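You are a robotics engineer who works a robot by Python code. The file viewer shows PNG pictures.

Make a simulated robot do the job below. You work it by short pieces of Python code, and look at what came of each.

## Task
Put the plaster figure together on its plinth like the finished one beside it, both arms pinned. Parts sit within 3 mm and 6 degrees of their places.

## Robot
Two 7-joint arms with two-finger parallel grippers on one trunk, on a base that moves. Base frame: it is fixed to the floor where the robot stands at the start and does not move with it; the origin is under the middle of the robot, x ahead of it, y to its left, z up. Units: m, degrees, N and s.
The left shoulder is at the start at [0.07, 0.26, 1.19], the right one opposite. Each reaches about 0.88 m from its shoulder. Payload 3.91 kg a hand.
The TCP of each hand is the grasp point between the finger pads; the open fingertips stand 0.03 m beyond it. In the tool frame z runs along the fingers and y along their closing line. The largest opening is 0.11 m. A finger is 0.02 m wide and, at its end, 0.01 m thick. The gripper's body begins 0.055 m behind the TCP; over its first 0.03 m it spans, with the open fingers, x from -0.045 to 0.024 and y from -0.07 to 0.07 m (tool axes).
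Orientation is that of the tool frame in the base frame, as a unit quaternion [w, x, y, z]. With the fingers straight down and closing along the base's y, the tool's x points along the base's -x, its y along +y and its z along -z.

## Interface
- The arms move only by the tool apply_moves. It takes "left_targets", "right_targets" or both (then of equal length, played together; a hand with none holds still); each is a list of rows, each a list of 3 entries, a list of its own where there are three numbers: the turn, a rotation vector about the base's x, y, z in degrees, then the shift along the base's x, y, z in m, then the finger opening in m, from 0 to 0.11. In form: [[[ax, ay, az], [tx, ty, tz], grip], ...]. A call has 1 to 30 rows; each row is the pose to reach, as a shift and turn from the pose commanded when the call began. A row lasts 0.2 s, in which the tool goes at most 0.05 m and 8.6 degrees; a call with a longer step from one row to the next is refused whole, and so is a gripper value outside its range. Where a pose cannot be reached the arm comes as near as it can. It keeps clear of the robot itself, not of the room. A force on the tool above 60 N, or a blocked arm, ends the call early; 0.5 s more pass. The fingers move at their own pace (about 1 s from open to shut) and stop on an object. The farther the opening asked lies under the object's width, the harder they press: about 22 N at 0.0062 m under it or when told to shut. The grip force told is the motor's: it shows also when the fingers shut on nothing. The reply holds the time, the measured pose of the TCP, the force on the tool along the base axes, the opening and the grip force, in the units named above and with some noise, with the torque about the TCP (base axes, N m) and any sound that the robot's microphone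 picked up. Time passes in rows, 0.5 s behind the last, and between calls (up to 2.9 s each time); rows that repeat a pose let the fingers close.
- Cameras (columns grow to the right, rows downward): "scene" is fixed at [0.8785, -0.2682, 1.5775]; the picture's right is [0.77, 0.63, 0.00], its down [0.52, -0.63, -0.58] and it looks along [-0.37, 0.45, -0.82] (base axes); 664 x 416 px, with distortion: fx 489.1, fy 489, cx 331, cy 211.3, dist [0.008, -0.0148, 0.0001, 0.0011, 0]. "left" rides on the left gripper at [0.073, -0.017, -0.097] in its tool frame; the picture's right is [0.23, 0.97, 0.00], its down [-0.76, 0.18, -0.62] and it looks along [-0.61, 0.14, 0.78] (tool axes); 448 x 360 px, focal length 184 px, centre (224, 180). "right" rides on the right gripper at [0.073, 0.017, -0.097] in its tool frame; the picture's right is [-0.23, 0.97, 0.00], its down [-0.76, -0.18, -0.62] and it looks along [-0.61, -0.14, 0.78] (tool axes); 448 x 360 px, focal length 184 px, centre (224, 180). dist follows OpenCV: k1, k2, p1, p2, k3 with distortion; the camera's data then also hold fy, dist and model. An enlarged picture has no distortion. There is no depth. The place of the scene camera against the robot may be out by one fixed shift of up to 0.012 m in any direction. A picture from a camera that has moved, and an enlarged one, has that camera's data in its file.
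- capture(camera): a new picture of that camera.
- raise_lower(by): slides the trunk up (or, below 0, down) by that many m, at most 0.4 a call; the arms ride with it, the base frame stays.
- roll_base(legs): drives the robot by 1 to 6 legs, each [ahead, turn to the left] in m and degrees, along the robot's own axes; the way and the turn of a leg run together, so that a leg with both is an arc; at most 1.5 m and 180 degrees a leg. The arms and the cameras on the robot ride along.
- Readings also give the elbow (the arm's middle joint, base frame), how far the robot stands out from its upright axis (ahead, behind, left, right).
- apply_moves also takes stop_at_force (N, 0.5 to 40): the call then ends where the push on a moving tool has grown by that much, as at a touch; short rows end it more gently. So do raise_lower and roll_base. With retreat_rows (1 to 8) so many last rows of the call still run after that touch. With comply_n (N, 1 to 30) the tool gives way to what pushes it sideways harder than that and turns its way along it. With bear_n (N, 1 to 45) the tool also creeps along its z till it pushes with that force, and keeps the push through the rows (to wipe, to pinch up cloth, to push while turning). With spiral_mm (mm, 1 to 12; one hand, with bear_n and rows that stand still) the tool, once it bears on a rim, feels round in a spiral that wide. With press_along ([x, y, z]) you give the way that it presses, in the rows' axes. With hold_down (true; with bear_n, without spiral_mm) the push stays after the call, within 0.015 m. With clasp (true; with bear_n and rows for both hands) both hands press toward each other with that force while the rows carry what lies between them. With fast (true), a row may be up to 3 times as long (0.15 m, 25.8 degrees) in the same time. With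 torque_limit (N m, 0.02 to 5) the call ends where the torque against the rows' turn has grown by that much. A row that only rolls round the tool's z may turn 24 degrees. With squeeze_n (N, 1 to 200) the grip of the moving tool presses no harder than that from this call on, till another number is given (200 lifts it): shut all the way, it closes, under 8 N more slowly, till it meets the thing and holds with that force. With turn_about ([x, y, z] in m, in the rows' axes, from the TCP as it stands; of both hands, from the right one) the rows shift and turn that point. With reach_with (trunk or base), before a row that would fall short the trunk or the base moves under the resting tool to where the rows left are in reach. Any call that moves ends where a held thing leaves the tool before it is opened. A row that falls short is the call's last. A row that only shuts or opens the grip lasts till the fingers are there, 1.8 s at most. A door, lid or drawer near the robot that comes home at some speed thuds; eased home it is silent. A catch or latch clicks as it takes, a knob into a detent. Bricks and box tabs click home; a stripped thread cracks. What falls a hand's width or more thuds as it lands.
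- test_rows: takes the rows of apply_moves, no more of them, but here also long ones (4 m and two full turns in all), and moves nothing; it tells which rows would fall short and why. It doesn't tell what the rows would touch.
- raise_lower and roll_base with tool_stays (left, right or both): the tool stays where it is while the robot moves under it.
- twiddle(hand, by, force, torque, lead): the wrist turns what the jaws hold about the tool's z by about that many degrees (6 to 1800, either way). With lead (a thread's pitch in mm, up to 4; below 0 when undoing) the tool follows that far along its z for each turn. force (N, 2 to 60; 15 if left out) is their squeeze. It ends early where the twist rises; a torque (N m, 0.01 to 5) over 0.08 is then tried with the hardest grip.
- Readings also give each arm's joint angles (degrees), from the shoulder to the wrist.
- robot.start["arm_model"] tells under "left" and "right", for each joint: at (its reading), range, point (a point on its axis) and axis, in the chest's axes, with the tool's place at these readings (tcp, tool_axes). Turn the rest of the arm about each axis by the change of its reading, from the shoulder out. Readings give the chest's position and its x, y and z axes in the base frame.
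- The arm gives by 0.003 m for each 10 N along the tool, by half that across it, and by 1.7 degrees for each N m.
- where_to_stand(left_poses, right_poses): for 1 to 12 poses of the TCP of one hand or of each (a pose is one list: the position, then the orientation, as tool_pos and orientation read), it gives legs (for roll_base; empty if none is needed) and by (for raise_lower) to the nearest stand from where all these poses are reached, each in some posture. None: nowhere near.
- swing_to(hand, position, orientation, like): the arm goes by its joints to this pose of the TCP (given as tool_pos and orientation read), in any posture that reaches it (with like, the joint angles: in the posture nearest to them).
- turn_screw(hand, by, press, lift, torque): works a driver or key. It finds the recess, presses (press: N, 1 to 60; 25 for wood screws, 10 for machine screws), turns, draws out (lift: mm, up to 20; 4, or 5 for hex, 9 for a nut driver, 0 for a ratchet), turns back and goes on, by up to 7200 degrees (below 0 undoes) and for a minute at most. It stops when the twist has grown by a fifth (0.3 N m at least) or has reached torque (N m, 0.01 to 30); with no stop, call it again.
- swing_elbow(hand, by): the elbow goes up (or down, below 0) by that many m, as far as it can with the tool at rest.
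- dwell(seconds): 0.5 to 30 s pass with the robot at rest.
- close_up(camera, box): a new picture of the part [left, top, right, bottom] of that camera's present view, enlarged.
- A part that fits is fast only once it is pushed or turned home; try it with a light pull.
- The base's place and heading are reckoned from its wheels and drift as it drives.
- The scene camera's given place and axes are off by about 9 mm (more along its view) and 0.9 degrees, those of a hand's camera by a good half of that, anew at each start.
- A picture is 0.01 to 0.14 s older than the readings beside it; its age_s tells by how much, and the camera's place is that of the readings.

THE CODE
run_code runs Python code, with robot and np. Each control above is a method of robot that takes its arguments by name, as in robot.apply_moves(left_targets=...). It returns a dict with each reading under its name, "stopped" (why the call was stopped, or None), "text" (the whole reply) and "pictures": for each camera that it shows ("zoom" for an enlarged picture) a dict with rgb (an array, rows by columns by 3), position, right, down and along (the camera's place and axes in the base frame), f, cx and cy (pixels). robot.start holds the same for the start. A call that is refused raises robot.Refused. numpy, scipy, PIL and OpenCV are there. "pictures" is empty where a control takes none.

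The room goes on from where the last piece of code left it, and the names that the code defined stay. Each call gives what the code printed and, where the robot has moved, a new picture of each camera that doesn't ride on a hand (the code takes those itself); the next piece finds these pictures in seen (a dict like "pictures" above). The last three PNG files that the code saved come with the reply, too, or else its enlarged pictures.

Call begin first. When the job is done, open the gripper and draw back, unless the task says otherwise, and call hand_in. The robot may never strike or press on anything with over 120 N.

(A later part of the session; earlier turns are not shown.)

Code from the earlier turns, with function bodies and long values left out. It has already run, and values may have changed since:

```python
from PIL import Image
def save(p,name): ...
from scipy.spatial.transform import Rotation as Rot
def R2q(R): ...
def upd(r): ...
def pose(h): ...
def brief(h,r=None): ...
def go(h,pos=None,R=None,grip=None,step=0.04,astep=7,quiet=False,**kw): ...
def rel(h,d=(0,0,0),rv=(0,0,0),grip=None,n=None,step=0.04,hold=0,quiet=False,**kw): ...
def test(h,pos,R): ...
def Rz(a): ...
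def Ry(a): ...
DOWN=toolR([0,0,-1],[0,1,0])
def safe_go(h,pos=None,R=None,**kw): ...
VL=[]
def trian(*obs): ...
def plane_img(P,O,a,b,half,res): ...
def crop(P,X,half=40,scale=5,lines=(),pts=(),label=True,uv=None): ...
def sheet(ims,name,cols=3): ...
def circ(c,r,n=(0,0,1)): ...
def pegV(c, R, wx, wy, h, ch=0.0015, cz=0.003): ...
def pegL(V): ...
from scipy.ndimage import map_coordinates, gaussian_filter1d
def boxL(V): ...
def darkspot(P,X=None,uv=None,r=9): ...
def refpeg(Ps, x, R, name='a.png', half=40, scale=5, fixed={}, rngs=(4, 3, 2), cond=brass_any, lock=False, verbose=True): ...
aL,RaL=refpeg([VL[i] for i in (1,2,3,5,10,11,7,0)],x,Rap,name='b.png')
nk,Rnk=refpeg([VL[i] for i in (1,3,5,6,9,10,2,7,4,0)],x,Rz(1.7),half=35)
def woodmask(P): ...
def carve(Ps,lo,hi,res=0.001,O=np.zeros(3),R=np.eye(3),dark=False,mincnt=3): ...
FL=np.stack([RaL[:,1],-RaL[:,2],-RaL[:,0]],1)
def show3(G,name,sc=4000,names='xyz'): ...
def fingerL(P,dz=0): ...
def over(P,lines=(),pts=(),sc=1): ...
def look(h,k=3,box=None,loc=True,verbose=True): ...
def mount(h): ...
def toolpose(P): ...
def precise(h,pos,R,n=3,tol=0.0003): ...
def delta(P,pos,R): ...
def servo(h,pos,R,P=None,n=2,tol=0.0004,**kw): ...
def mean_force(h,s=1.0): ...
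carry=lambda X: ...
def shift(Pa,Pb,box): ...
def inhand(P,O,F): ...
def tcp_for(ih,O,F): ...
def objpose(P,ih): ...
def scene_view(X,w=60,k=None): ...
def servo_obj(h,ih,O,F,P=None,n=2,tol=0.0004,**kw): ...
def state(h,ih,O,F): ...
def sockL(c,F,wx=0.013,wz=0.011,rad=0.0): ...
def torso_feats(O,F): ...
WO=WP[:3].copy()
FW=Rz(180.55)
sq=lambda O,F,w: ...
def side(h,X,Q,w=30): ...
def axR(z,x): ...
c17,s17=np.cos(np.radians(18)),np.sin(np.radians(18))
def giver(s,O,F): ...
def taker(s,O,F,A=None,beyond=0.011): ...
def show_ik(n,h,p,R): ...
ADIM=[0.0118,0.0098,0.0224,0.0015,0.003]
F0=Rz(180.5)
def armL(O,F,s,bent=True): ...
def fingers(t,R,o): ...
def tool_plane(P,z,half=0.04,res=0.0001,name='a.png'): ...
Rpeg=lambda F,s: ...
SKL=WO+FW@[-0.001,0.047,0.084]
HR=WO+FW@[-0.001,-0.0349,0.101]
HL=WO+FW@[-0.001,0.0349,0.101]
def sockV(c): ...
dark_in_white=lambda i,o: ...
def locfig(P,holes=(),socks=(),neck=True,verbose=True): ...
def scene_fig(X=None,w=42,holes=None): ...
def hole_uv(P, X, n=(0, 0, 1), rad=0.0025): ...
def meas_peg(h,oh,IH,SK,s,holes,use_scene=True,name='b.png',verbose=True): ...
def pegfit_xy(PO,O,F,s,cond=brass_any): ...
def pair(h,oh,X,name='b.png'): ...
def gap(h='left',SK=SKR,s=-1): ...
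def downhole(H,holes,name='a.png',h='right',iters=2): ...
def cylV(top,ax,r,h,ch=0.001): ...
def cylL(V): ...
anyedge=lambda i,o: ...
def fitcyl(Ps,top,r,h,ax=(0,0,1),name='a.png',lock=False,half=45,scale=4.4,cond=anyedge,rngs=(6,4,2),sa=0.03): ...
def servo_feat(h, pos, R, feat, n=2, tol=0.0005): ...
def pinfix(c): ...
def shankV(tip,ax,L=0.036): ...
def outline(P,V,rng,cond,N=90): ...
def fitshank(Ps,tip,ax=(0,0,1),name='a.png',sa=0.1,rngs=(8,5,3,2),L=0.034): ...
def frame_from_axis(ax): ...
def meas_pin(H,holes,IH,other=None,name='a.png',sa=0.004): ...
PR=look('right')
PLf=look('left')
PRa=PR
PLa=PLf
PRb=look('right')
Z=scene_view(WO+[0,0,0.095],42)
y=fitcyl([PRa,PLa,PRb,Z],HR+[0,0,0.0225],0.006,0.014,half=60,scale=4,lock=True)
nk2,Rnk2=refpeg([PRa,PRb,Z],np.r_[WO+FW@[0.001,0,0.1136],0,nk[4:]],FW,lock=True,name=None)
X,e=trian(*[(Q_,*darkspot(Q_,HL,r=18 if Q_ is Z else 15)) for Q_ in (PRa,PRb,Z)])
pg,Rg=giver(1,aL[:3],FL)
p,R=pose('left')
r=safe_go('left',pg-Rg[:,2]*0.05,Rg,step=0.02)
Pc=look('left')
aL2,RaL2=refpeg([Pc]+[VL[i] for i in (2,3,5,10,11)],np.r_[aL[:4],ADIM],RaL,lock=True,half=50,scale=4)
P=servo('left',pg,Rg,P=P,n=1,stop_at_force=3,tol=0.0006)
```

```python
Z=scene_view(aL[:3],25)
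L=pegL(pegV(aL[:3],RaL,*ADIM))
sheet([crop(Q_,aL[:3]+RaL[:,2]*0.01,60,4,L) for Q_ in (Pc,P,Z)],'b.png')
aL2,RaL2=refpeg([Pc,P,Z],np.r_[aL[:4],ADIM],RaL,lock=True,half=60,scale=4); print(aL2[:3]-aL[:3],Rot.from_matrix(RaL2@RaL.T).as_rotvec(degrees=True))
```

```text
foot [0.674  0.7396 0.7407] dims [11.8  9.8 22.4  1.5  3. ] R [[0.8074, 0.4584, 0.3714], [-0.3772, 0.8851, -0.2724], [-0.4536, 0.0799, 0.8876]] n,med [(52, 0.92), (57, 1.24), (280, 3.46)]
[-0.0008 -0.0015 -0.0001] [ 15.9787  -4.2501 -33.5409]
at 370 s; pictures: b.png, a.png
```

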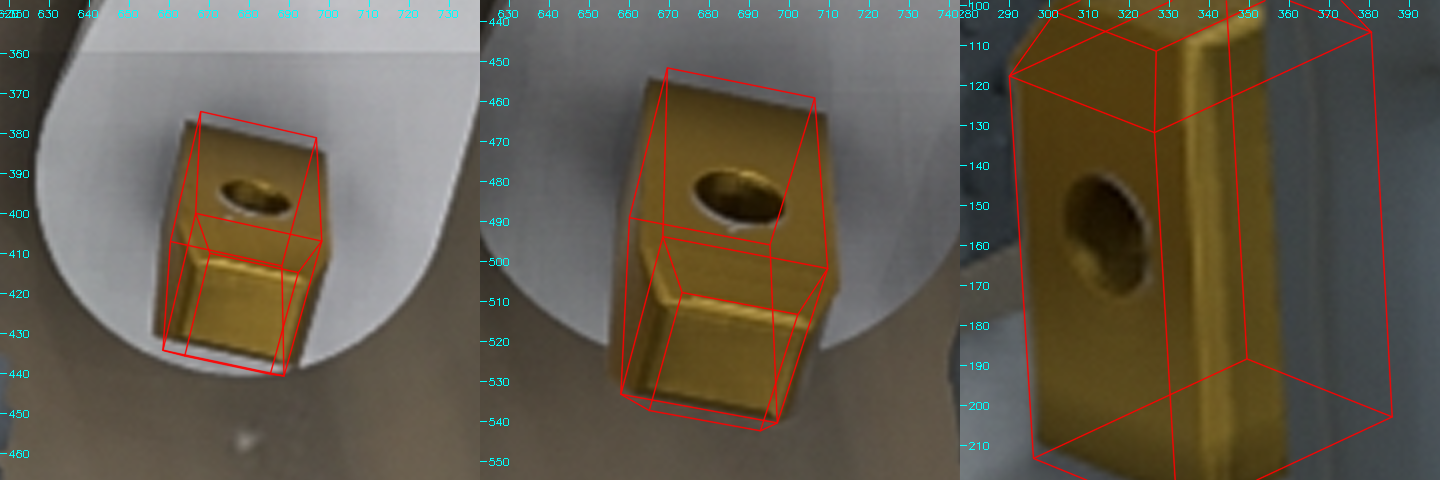

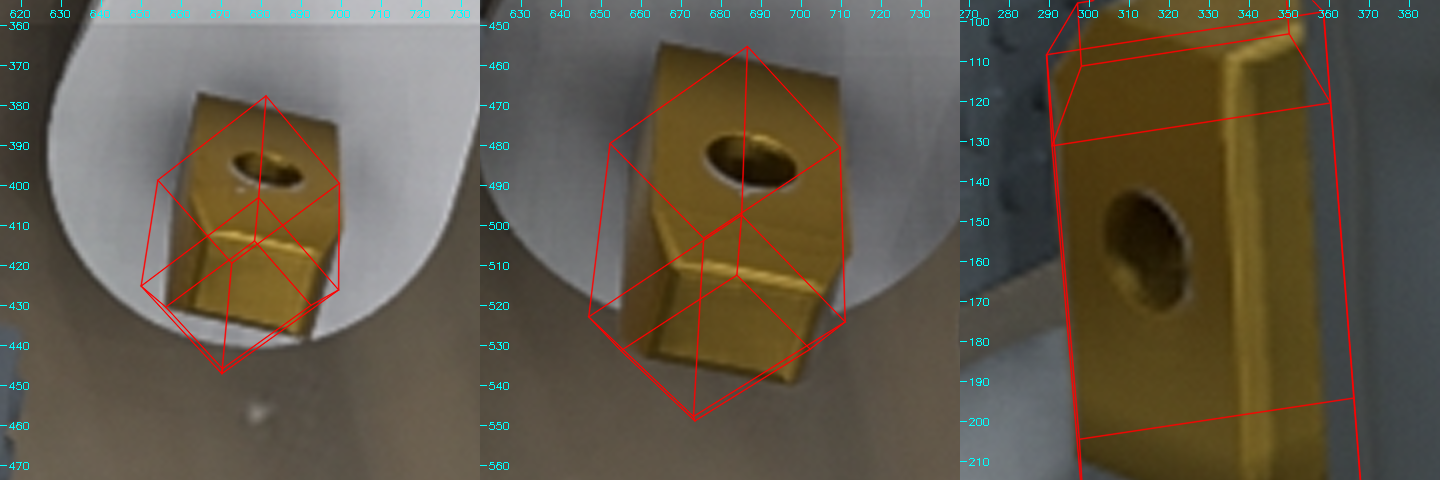

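```python
aL2,RaL2=refpeg([Pc,P,VL[2],VL[3],VL[5],VL[10]],np.r_[aL[:4],ADIM],Rpeg(FL,1),lock=True,name=None); print(aL2[:3]-aL[:3],Rot.from_matrix(RaL2@Rpeg(FL,1).T).as_rotvec(degrees=True))
P0=P
rel('left',grip=0.016,n=1); rel('left',grip=0.0,n=1,hold=2); print(mean_force('left'))
P1=look('left')
rel('left',(0,0,0.012),n=4,hold=1); print(mean_force('left',2))
P2=look('left')
sheet([Q_['rgb'][0:620,500:950] for Q_ in (P0,P1,P2)],'a.png')
```

```text
foot [0.6748 0.7411 0.7407] dims [11.8  9.8 22.4  1.5  3. ] R [[-0.7997, 0.4298, -0.4191], [-0.4164, -0.9001, -0.1285], [-0.4325, 0.0718, 0.8988]] n,med [(140, 0.01), (187, 0.24), (81, 0.23), (68, 0.01), (135, 0.03), (106, 0.02)]
[ 0.      0.     -0.0001] [-0.0254 -0.1458 -0.1814]
left t 370.3 pos [0.6599, 0.7438, 0.7689] q [0.145, 0.828, 0.514, 0.169] F [-0.1, 0.0, -0.5] T [0.0, 0.01, 0.0] open 0.0163 gf 0.1 stopped None
left t 371.3 pos [0.66, 0.7438, 0.7688] q [0.145, 0.828, 0.514, 0.17] F [0.0, 0.1, 0.6] T [0.02, 0.01, -0.02] open 0.012 gf 21.6 stopped None
[0.16 0.09 0.27]
localize n 76 px 0.08 fix [ 1.01 -0.83  0.54] [ 0.   -0.02 -0.02]
left t 373.4 pos [0.6609, 0.7446, 0.7807] q [0.146, 0.828, 0.514, 0.168] F [-0.3, 0.4, 0.0] T [-0.08, 0.03, -0.01] open 0.012 gf 21.9 stopped None
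[ 0.22  0.08 -1.12]
localize n 83 px 0.08 fix [ 1.17 -0.91  1.69] [ 0.1   0.02 -0.08]
at 375 s; pictures: scene, a.png
```

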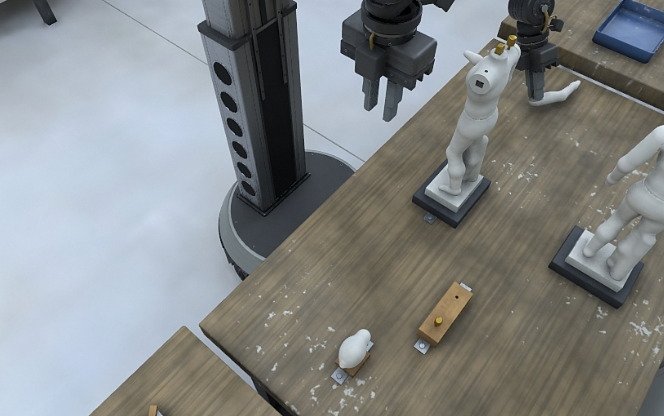

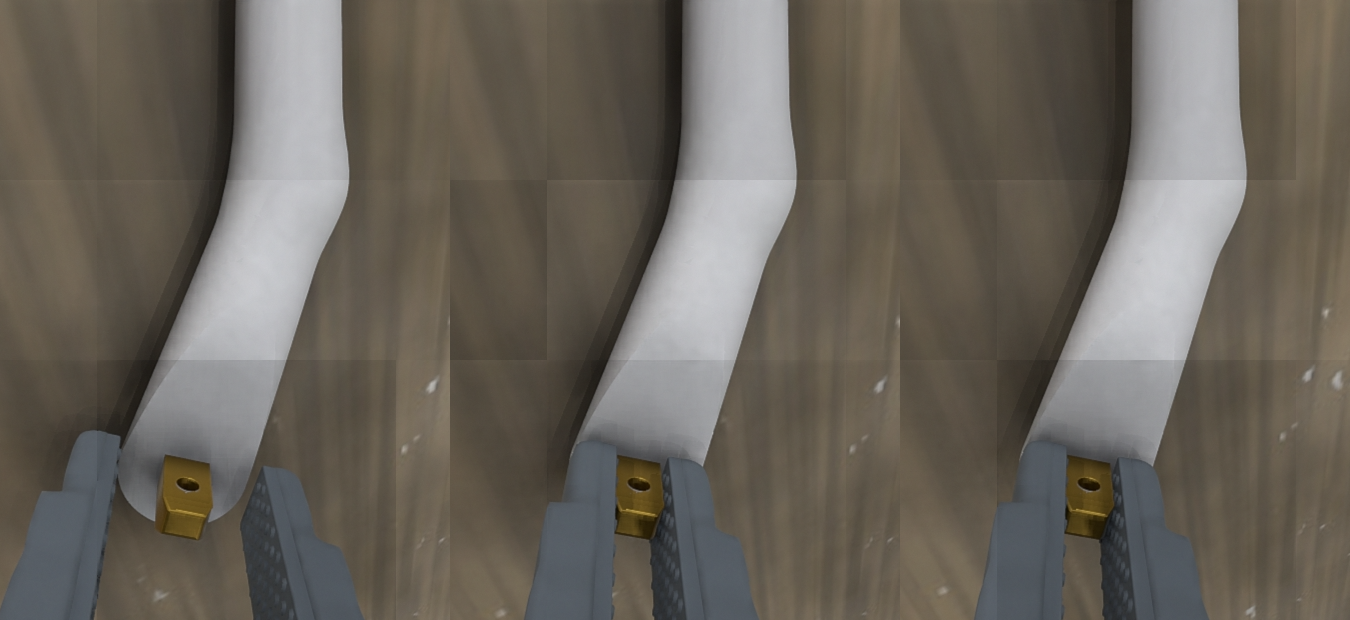

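```python
IHg=inhand(P1,aL2[:3],RaL2@Rpeg(np.eye(3),1).T); print(IHg)
HO=np.array([0.498,0.385,0.94])
ph,Rh=tcp_for(IHg,HO,F0)
p,R=pose('left')
r=safe_go('left',[0.64,0.73,0.94],R,step=0.02)
r=safe_go('left',[0.53,0.64,0.95],Rh,step=0.02,astep=5); print(r['left_joint angles'],r['left_elbow'])
r=safe_go('left',[0.498,0.56,0.94],Rh,step=0.02)
r=safe_go('left',ph,Rh,step=0.02); print(r['left_joint angles'],r['left_elbow'])
P=look('left',loc=False)
Image.fromarray(P['rgb'][::-1,::-1]).save('a.png')
pt,Rt=taker(1,HO,F0)
print(test('right',[0.53,0.17,1.02],Rt))
```

```text
(array([-0.0002, -0.0006,  0.0322]), array([[ 0.0009, -0.0035, -1.    ],
       [-1.    ,  0.0047, -0.0009],
       [ 0.0047,  1.    , -0.0035]]))
left t 377.7 pos [0.6386, 0.7295, 0.9407] q [0.146, 0.828, 0.514, 0.168] F [0.1, 0.1, -0.8] T [-0.01, 0.07, 0.03] open 0.012 gf 21.8 stopped None
left t 382.0 pos [0.5301, 0.642, 0.9491] q [0.499, 0.5, 0.505, -0.497] F [0.1, -0.4, -1.0] T [0.05, -0.01, -0.01] open 0.012 gf 21.4 stopped None
[50.3, 67.1, -108.7, 103.6, 11.9, 53.4, 42.8] [0.3863, 0.9854, 1.1802]
left t 383.5 pos [0.4976, 0.5576, 0.94] q [0.501, 0.5, 0.501, -0.497] F [0.0, 0.0, -1.0] T [0.04, 0.0, -0.02] open 0.012 gf 22.0 stopped None
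left t 385.6 pos [0.4988, 0.4183, 0.9396] q [0.5, 0.5, 0.501, -0.499] F [0.4, -0.3, -0.9] T [0.03, -0.02, -0.01] open 0.012 gf 22.0 stopped None
[44.9, 42.6, -107.6, 113.7, 13.5, 19.7, 37.4] [0.4623, 0.8814, 1.0798]
every row is in reach
at 386 s; pictures: scene, a.png
```

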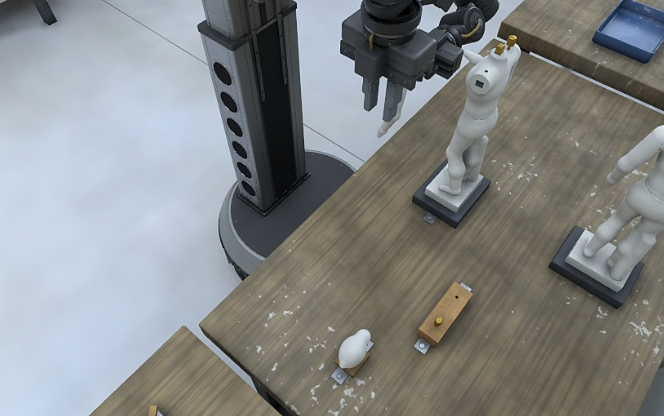

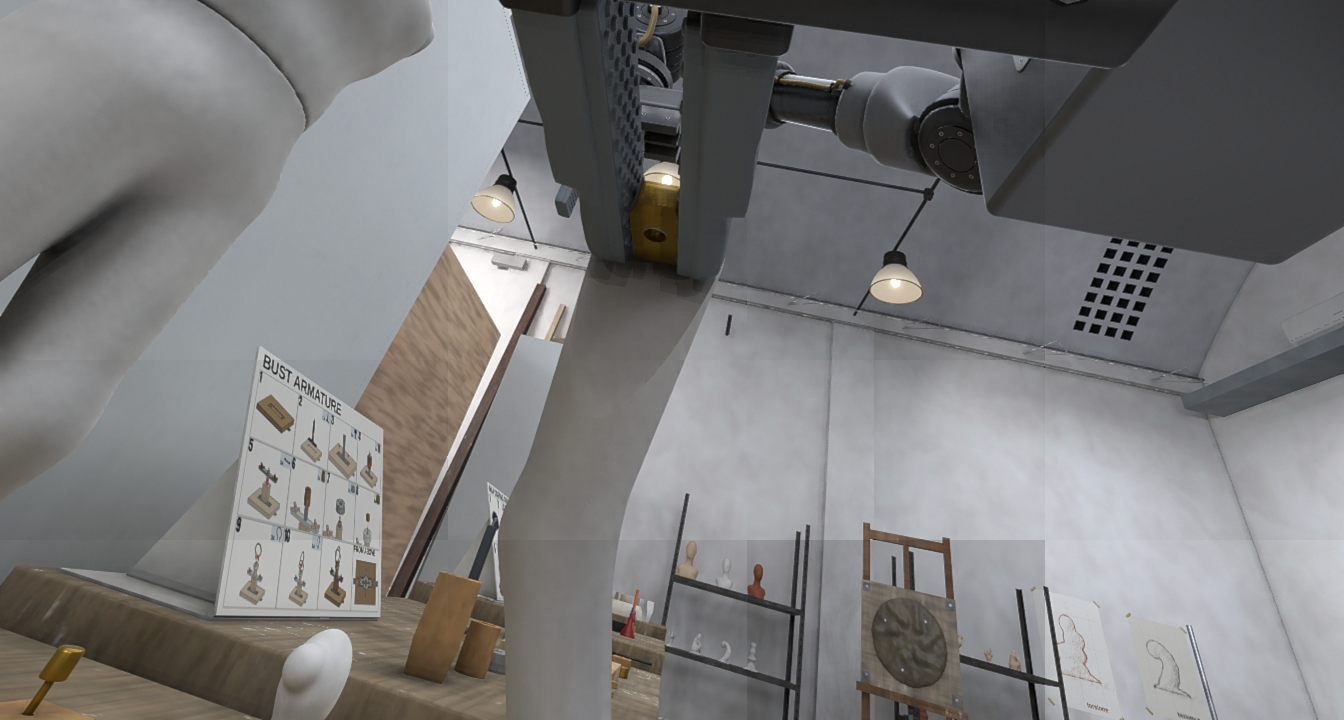

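```python
def takerL(O,F,beyond=0.011):
    A=np.array([-0.003,0.0095,-0.025]); z=np.array([0,-c17,-s17])
    return O+F@(A+z*(beyond-0.03)), F@axR(z,[0.11,-0.25,0.96])
rel('right',grip=0.05,n=1,quiet=True)
pt,Rt=takerL(HO,F0)
r=safe_go('right',[0.53,0.17,1.02],Rt,step=0.03,astep=5); print(r['right_joint angles'])
r=safe_go('right',pt-Rt[:,2]*0.07,Rt,step=0.02); print(r['right_joint angles'],r['right_elbow'])
upd(robot.dwell(seconds=0.5))
PRt=look('right'); PLf=look('left',loc=False)
O,F=objpose(PLf,IHg); print(O,R2q(F))
Z=scene_view(O,40); tr,Rr=toolpose(PRt)
def armL2(O,F): 
    L=armL(O,F,1); L[-2]=circ(O+F@[-0.003,0.0095,-0.025],0.0153,F@[0.11,-0.25,0.96]); return L
Image.fromarray(over(PRt,armL2(O,F))).save('a.png')
Image.fromarray(over(PLf,armL2(O,F)+fingers(tr,Rr,0.05))[::-1,::-1]).save('b.png')
Image.fromarray(over(Z,armL2(O,F)+fingers(tr,Rr,0.05),sc=2)).save('c.png')
```

```text
right t 390.1 pos [0.5292, 0.1713, 1.0199] q [-0.391, 0.539, 0.607, 0.434] F [0.0, -0.2, -0.4] T [0.0, -0.02, -0.02] open 0.0507 gf 0.2 stopped None
[81.9, 72.2, -124.8, 125.9, -4.6, 27.3, -139.5]
right t 392.1 pos [0.5031, 0.291, 0.943] q [-0.397, 0.535, 0.604, 0.437] F [-0.2, -0.7, -0.6] T [-0.01, 0.02, 0.0] open 0.0507 gf 0.0 stopped None
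[63.0, 51.6, -122.0, 123.6, 7.9, 8.4, -145.0] [0.479, -0.1525, 1.1626]
localize n 20 px 0.09 fix [-0.29 -0.65  0.98] [ 0.05 -0.08  0.01]
[0.4989 0.3846 0.9408] [-0.002138188578307584, 0.0011041622050733172, 0.00048795524893453367, 0.9999969854330079]
at 393 s; pictures: scene, a.png, b.png, c.png
```

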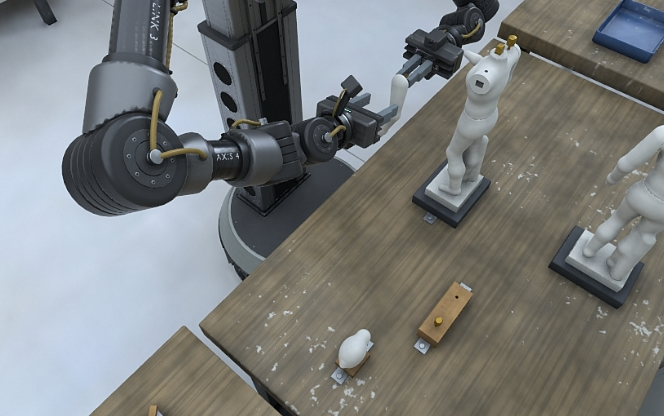

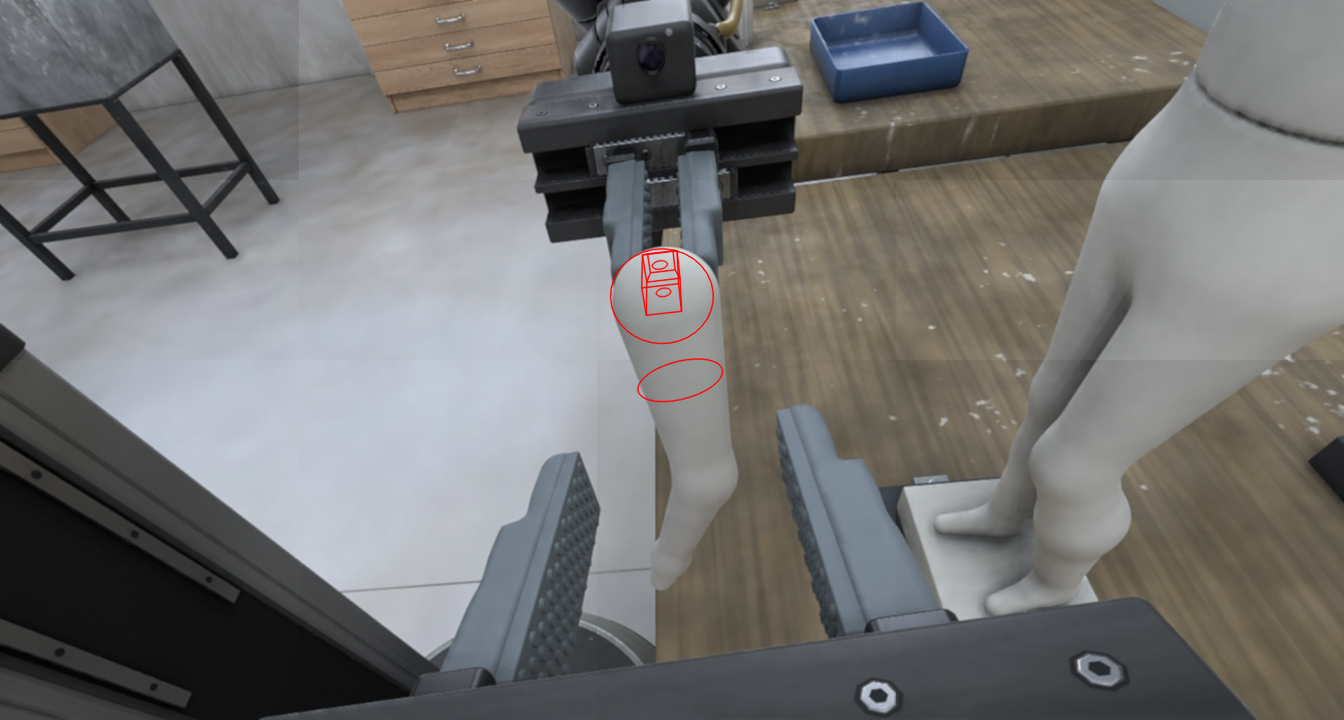

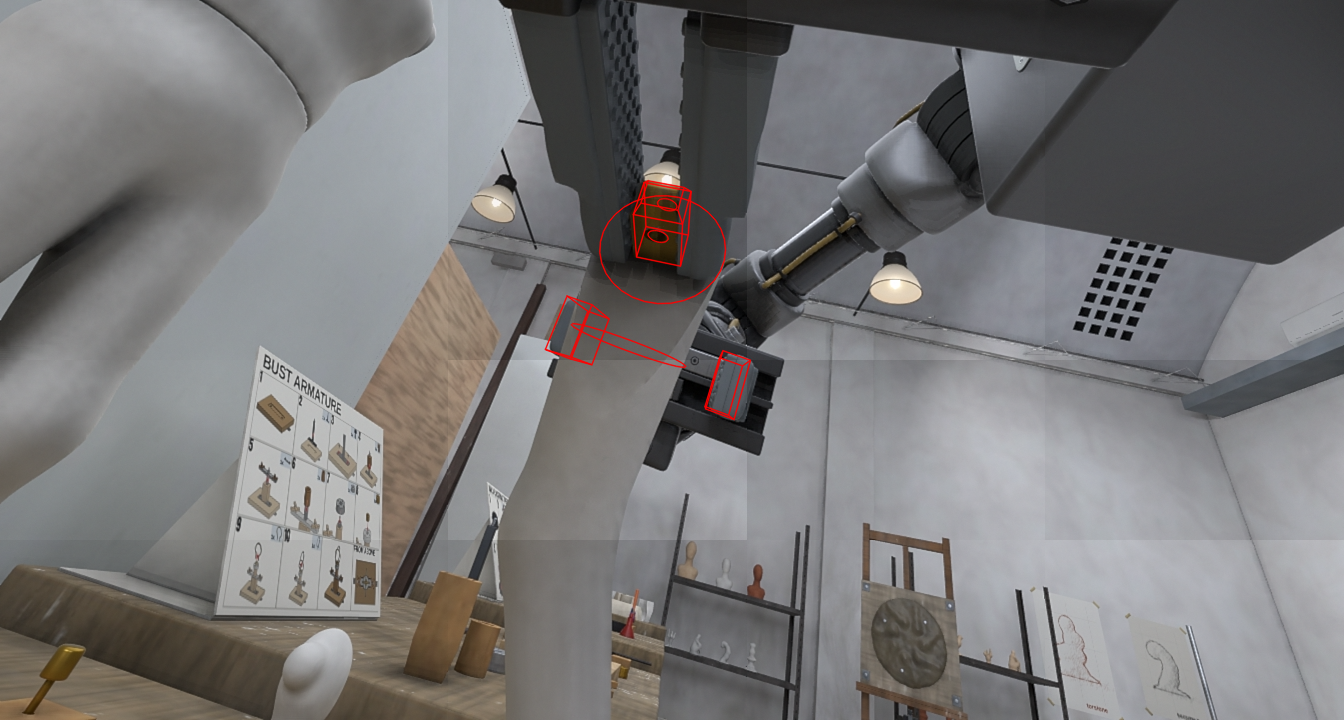

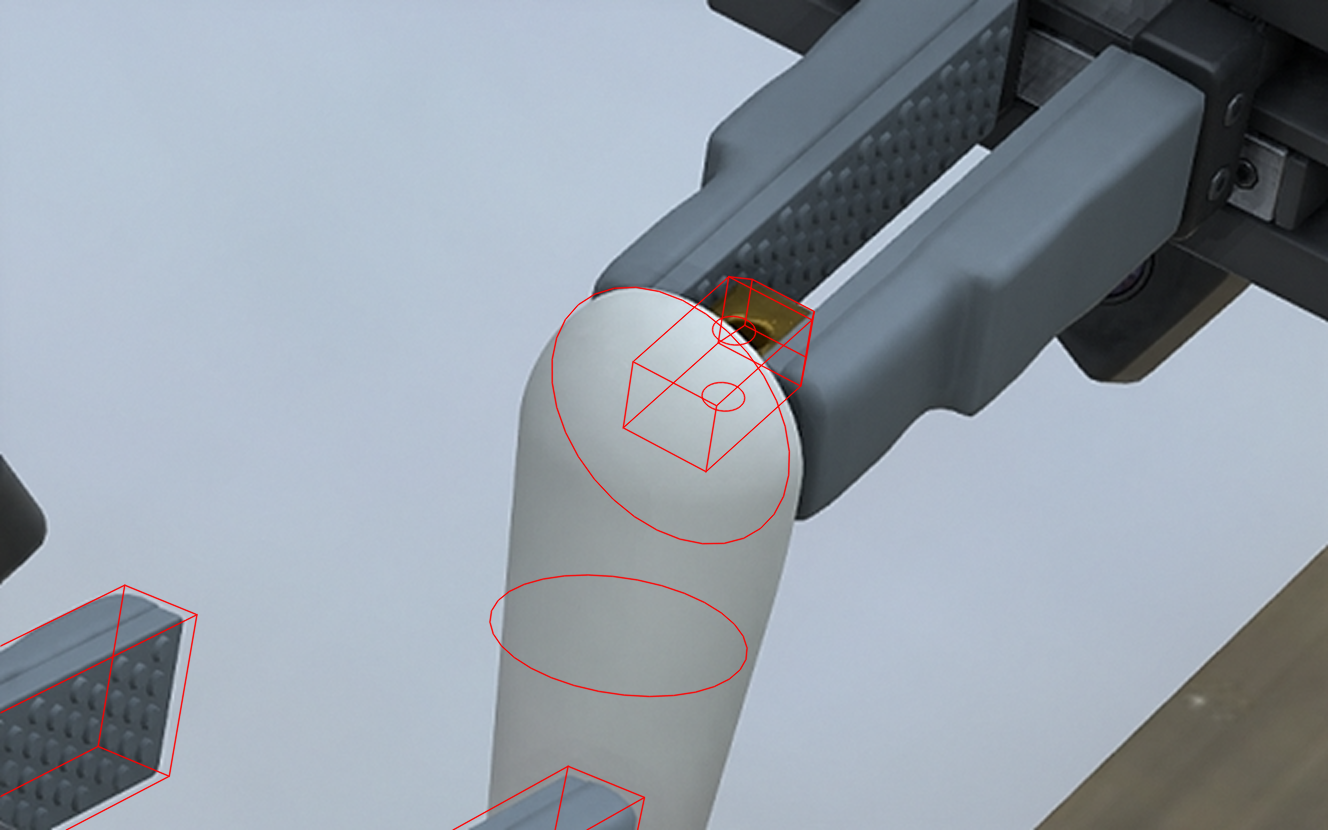

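```python
Oh=O+np.array([0.0012,0,0]); Fh=F
pt,Rt=takerL(Oh,Fh,0.0115)
d,rv=delta(PRt,pt,Rt); print(d,rv)
r=rel('right',d,rv,n=7,hold=1,stop_at_force=3)
def centring(h):
    P=look(h); t,R=toolpose(P); tool_plane(P,0.019)
    raw=plane_img(P,t+R@[0,0,0.019],R[:,1],-R[:,0],0.04,0.0001).astype(float)
    for xx in (20,10,0,-10):
        row=raw[400-xx*10-3:400-xx*10+4].mean(0); g=np.linalg.norm(gaussian_filter1d(row,3,axis=0,order=1),axis=1)
        a=200+np.argmax(g[200:310]); b=500+np.argmax(g[500:605]); print(xx,(a-400)/10,(b-400)/10,'mid',(a+b-800)/20,'w',(b-a)/10)
    return P
PRt=centring('right'); print(toolpose(PRt)[0]-pt)
PLf=look('left',loc=False); Image.fromarray(over(PLf)[::-1,::-1][100:620,400:1000]).save('b.png')
```

```text
[-0.0008  0.0665 -0.0225] [-0.3599  0.0671 -0.3405]
right t 396.0 pos [0.5026, 0.3563, 0.921] q [-0.395, 0.541, 0.603, 0.435] F [-0.1, -0.7, -1.3] T [-0.04, -0.02, 0.03] open 0.0507 gf 0.1 stopped None
localize n 33 px 0.09 fix [ 0.24 -1.97  1.36] [ 0.01 -0.   -0.03]
20 -18.2 16.7 mid -0.75 w 34.9
10 -17.0 15.9 mid -0.55 w 32.9
0 -15.9 15.0 mid -0.45 w 30.9
-10 -14.7 14.2 mid -0.25 w 28.9
[ 0.0001 -0.0005  0.0008]
at 396 s; pictures: scene, a.png, b.png
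```

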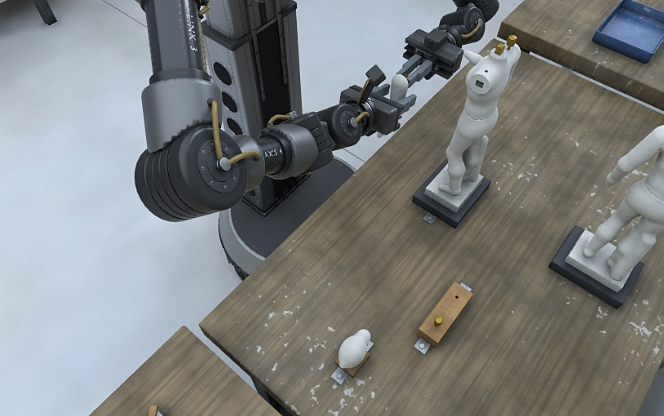

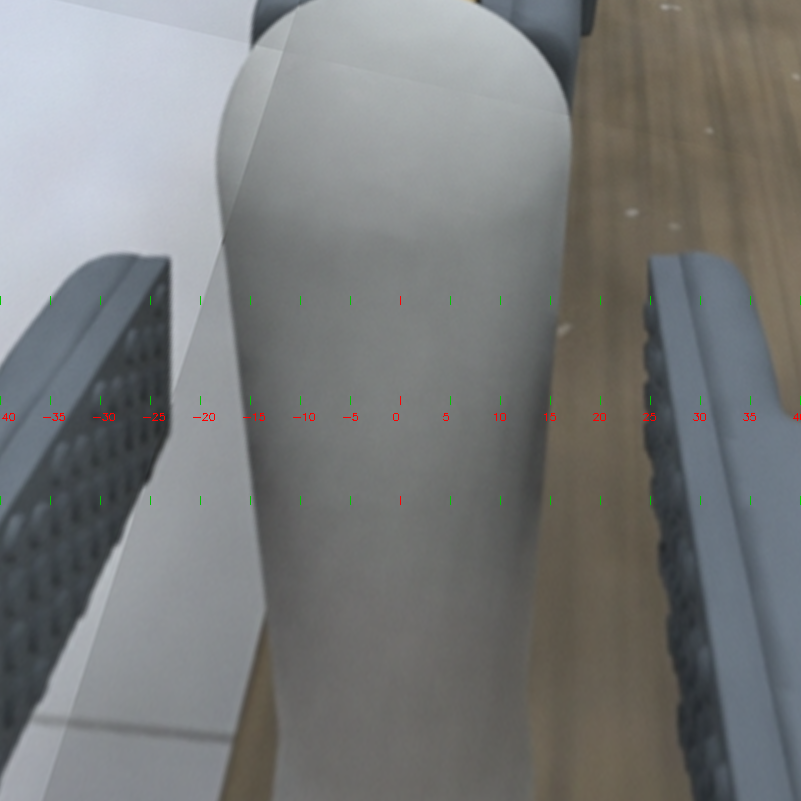

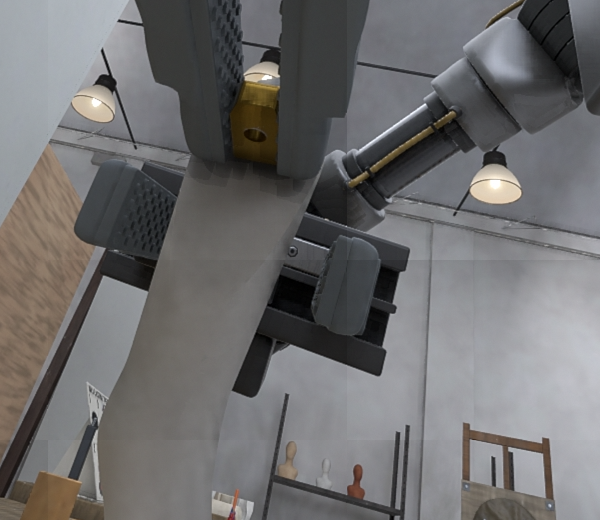

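```python
rel('right',grip=0.036,n=1,quiet=True); r=rel('right',grip=0.0,n=1,hold=2); brief('left')
r=upd(robot.dwell(seconds=1)); print(r['left_mean force'],r['right_mean force'])
PR1=look('right',loc=False); PL1=look('left',loc=False)
assert 0.028<r['right_opening']<0.035 and r['right_grasp_force']>18
r=rel('left',grip=0.018,n=1,hold=1)
r=upd(robot.dwell(seconds=2)); print(r['left_mean force'],r['right_mean force'],r['right_opening'])
PR2=look('right',loc=False); PL2=look('left',loc=False)
Image.fromarray(np.vstack([np.hstack([a['rgb'][250:700,420:920],b['rgb'][::-1,::-1][150:600,420:920]]) for a,b in ((PR1,PL1),(PR2,PL2))])).save('a.png')
```

```text
right t 398.0 pos [0.5027, 0.3564, 0.9206] q [-0.396, 0.54, 0.602, 0.435] F [-0.1, -0.1, 0.4] T [-0.01, -0.01, -0.01] open 0.0307 gf 21.9 stopped None
left t 398.0 pos [0.4991, 0.4182, 0.9392] q [0.5, 0.5, 0.501, -0.499] F [0.0, 1.4, -0.6] T [0.07, 0.01, 0.02] open 0.012 gf 21.8 stopped None
[0.55, 0.12, -0.92] [-0.34, 0.15, -0.34]
left t 400.0 pos [0.4993, 0.4182, 0.9391] q [0.501, 0.499, 0.502, -0.499] F [0.4, -0.3, -0.5] T [0.02, -0.02, 0.01] open 0.0181 gf 0.0 stopped None
[-0.01, 0.19, 0.0] [-0.12, -0.02, 0.14] 0.0307
at 402 s; pictures: scene, a.png
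```

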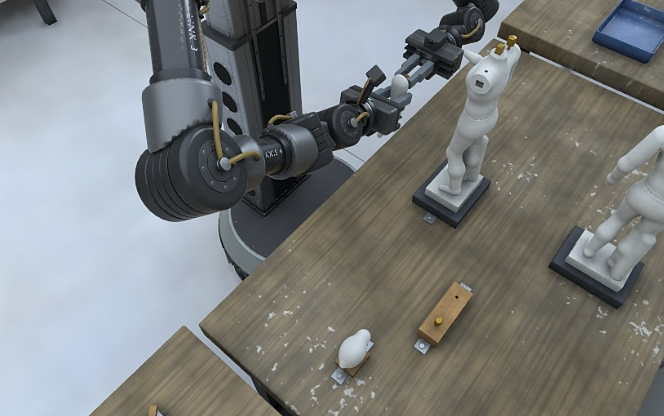

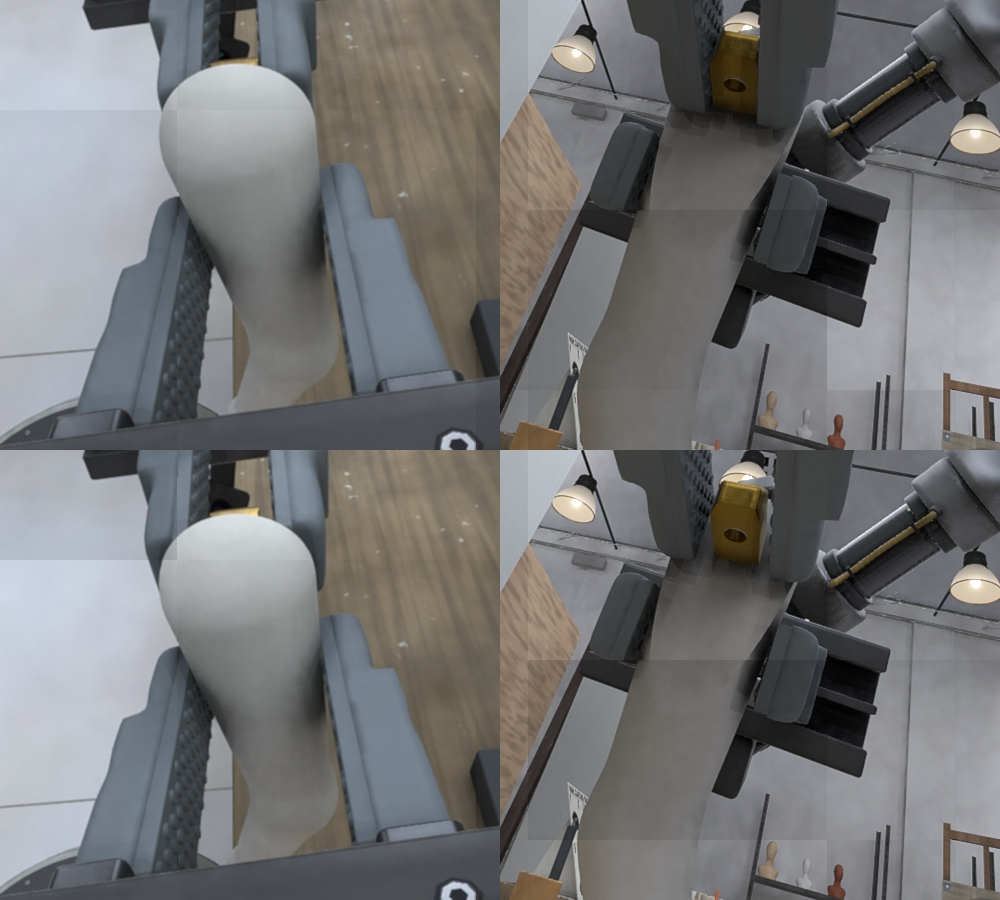

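```python
rel('left',grip=0.05,n=1,quiet=True)
rel('left',(0,0.045,0),n=4,hold=1)
Z=scene_view(Oh,25); PR3=look('right'); PL3=look('left',loc=False)
rel('left',(0,0.13,0.0),n=6,quiet=True)
r=safe_go('left',[0.50,0.50,1.06],Rz(-90)@Ry(-30)@DOWN,step=0.02,astep=5) if False else None
r=safe_go('left',[0.52,0.60,1.06],Rz(-90)@Ry(-30)@DOWN,step=0.02,astep=5)
r=safe_go('left',[0.50,0.45,1.02],Rz(-90)@Ry(-20)@DOWN,step=0.02,astep=5); upd(robot.dwell(seconds=0.5))
PL4=look('left'); PR4=look('right'); Z4=scene_view(Oh,25)
xa,Ra=refpeg([Z4,PR4,PL4],np.r_[Oh,0,ADIM],Rpeg(Fh,1),lock=True,half=70,scale=3,rngs=(6,4,3))
print(xa[:3]-Oh,Rot.from_matrix(Ra@Rpeg(Fh,1).T).as_rotvec(degrees=True))
save(PL4,'b.png')
```

```text
left t 404.0 pos [0.4995, 0.4641, 0.9395] q [0.501, 0.499, 0.502, -0.499] F [-0.1, 0.1, 0.3] T [-0.01, -0.02, 0.05] open 0.0498 gf 0.1 stopped None
localize n 40 px 0.07 fix [ 0.55 -0.62  1.26] [-0.07 -0.08 -0.02]
NOT MOVED: left hand would fall short: row 4 (row 4: joint 4 at its end (1 is at the shoulder); short by 0.011 m and 5.0 degrees; the last pose is in reach with the trunk moved by 0.05 m; with reach_with the robot looks for a place from which the rows are in reach)
left t 409.1 pos [0.4987, 0.4514, 1.0191] q [0.125, 0.694, 0.698, -0.121] F [0.3, 0.6, 0.9] T [-0.02, -0.02, 0.0] open 0.0498 gf 0.1 stopped None
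localize n 9 px 0.18 fix [-0.3   0.05 -1.33] [ 0.04  0.09 -0.06]
localize n 43 px 0.06 fix [ 0.56 -0.72  1.14] [-0.06 -0.08 -0.  ]
foot [0.5001 0.3841 0.9407] dims [11.8  9.8 22.4  1.5  3. ] R [[-1.0, 0.0008, 0.0021], [0.0021, 0.001, 1.0], [0.0008, 1.0, -0.001]] n,med [(158, 0.21), (117, 0.17)]
[ 0.     -0.0005 -0.0001] [-0.0008 -0.0044 -0.293 ]
at 410 s; pictures: scene, a.png, b.png
```

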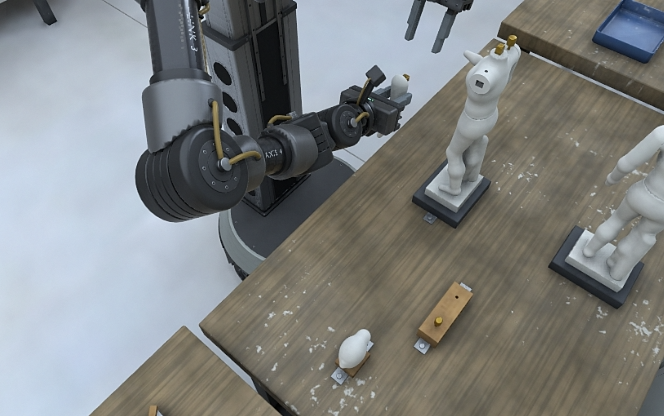

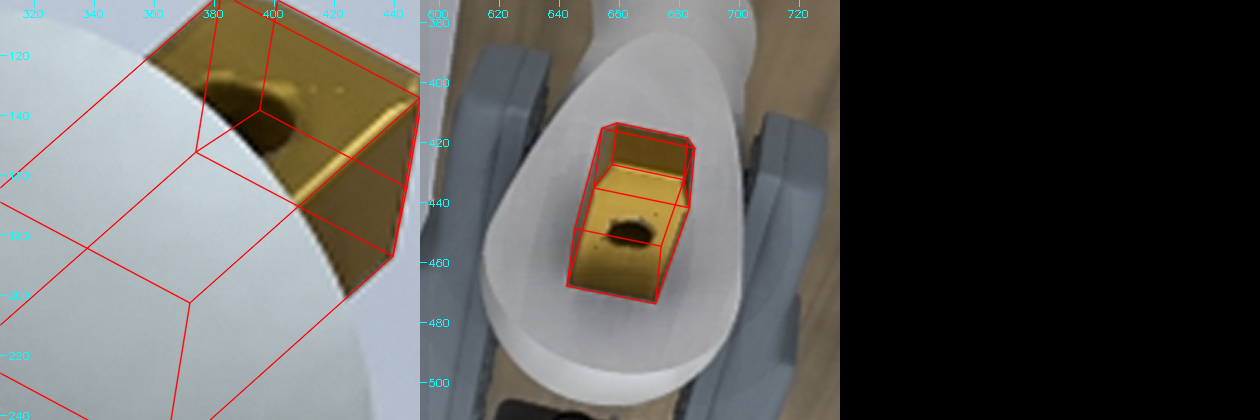

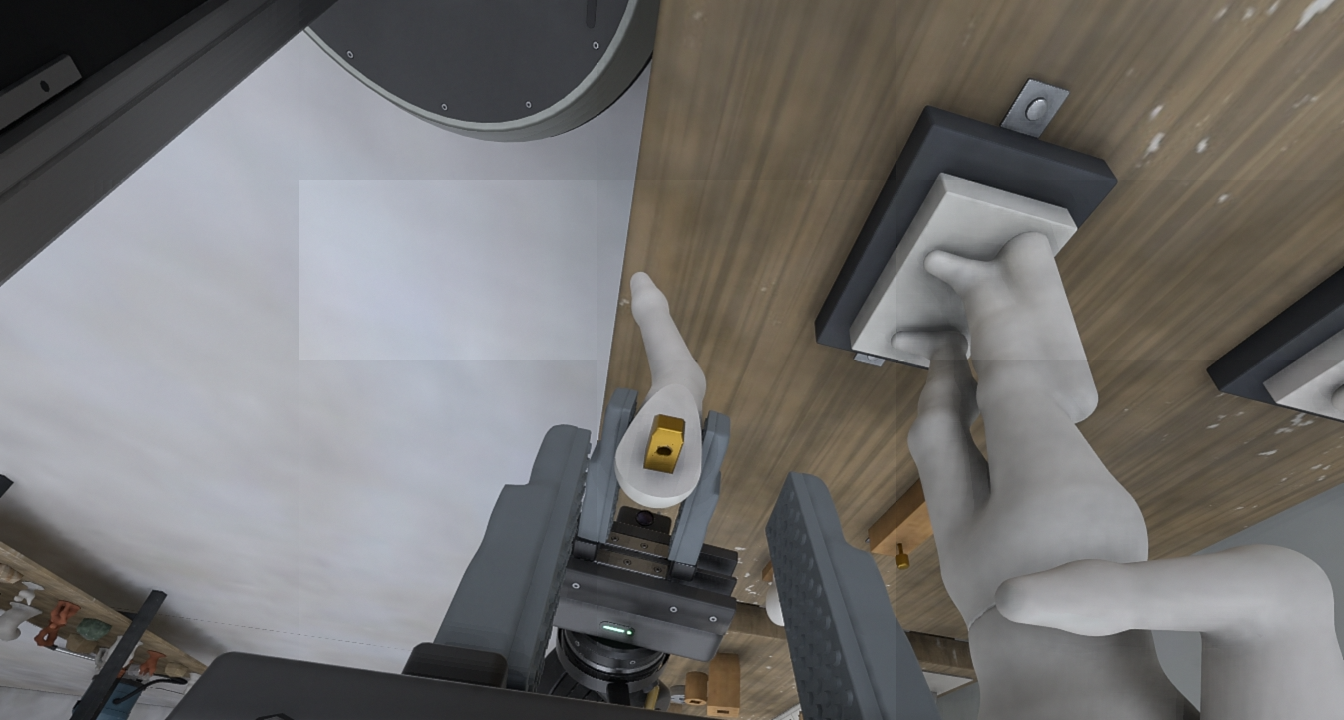

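```python
def safe_go(h,pos=None,R=None,**kw):
    p0,R0_=pose(h)
    t=test(h,p0 if pos is None else pos,R0_ if R is None else R)
    if not t.startswith('every row'): raise RuntimeError('NOT MOVED: '+t)
    r=go(h,pos,R,**kw)
    if r['stopped']: raise RuntimeError('stopped')
    return r
Fa=Ra@Rpeg(np.eye(3),1).T
IHa=inhand(PR4,xa[:3],Fa); print(IHa)
pi_,Ri=tcp_for(IHa,SKL+[0,-0.042,0],FW); print(pi_)
p,R=pose('right')
r=safe_go('right',[0.51,0.25,0.97],R,step=0.02,quiet=True)
r=safe_go('right',pi_+[0,-0.03,0],Ri,step=0.02)
r=safe_go('right',pi_,Ri,step=0.01); print(r['right_joint angles'])
r=safe_go('left',[0.51,0.42,1.12],Rz(-90)@Ry(-10)@DOWN,step=0.03,quiet=True)
r=safe_go('left',[0.56,0.38,1.19],Rz(-120)@DOWN,step=0.03,quiet=True)
r=safe_go('left',[0.665,0.365,1.19],Rz(-180)@DOWN,step=0.02); print(r['left_joint angles'])
upd(robot.dwell(seconds=0.5))
PO=look('left'); PH=look('right'); O,F=objpose(PH,IHa); print(O-SKL)
Image.fromarray(over(PH,armL(O,F,1)[:7]+sockL(SKL,FW,0.0126,0.0106,0.017)+torso_feats(WO,FW))).save('a.png')
Image.fromarray(crop(PO,SKL+[0,0.02,0.01],200,2.5,armL(O,F,1)[:8]+sockL(SKL,FW,0.0126,0.0106,0.017)+torso_feats(WO,FW))).save('b.png')
```

```text
(array([ 0.0268, -0.0005,  0.0203]), array([[ 0.1053, -0.3046,  0.9466],
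       [-0.9944, -0.038 ,  0.0984],
       [ 0.006 , -0.9517, -0.3069]]))
[0.6696 0.2656 1.0426]
right t 413.6 pos [0.6688, 0.2367, 1.042] q [-0.395, 0.534, 0.608, 0.434] F [-0.3, 0.0, 0.0] T [-0.04, 0.0, -0.02] open 0.0307 gf 22.2 stopped None
right t 414.7 pos [0.6703, 0.2664, 1.0441] q [-0.395, 0.539, 0.602, 0.437] F [0.3, 0.4, -1.8] T [0.01, 0.01, 0.0] open 0.0307 gf 21.4 stopped None
[80.9, 50.2, -112.7, 107.8, -1.9, 26.8, -123.0]
left t 420.1 pos [0.6664, 0.3642, 1.1901] q [-0.003, 1.0, 0.0, 0.0] F [-0.1, 0.0, 0.1] T [0.0, -0.02, -0.01] open 0.0498 gf 0.1 stopped None
[134.4, -7.8, -123.6, 94.5, -46.1, 40.9, 15.0]
localize n 13 px 0.1 fix [ 0.25  0.67 -1.04] [ 0.04 -0.04 -0.05]
localize n 14 px 0.04 fix [-0.59  0.17  0.52] [0.07 0.   0.03]
[ 0.0017 -0.0409  0.0017]
at 421 s; pictures: scene, a.png, b.png
```

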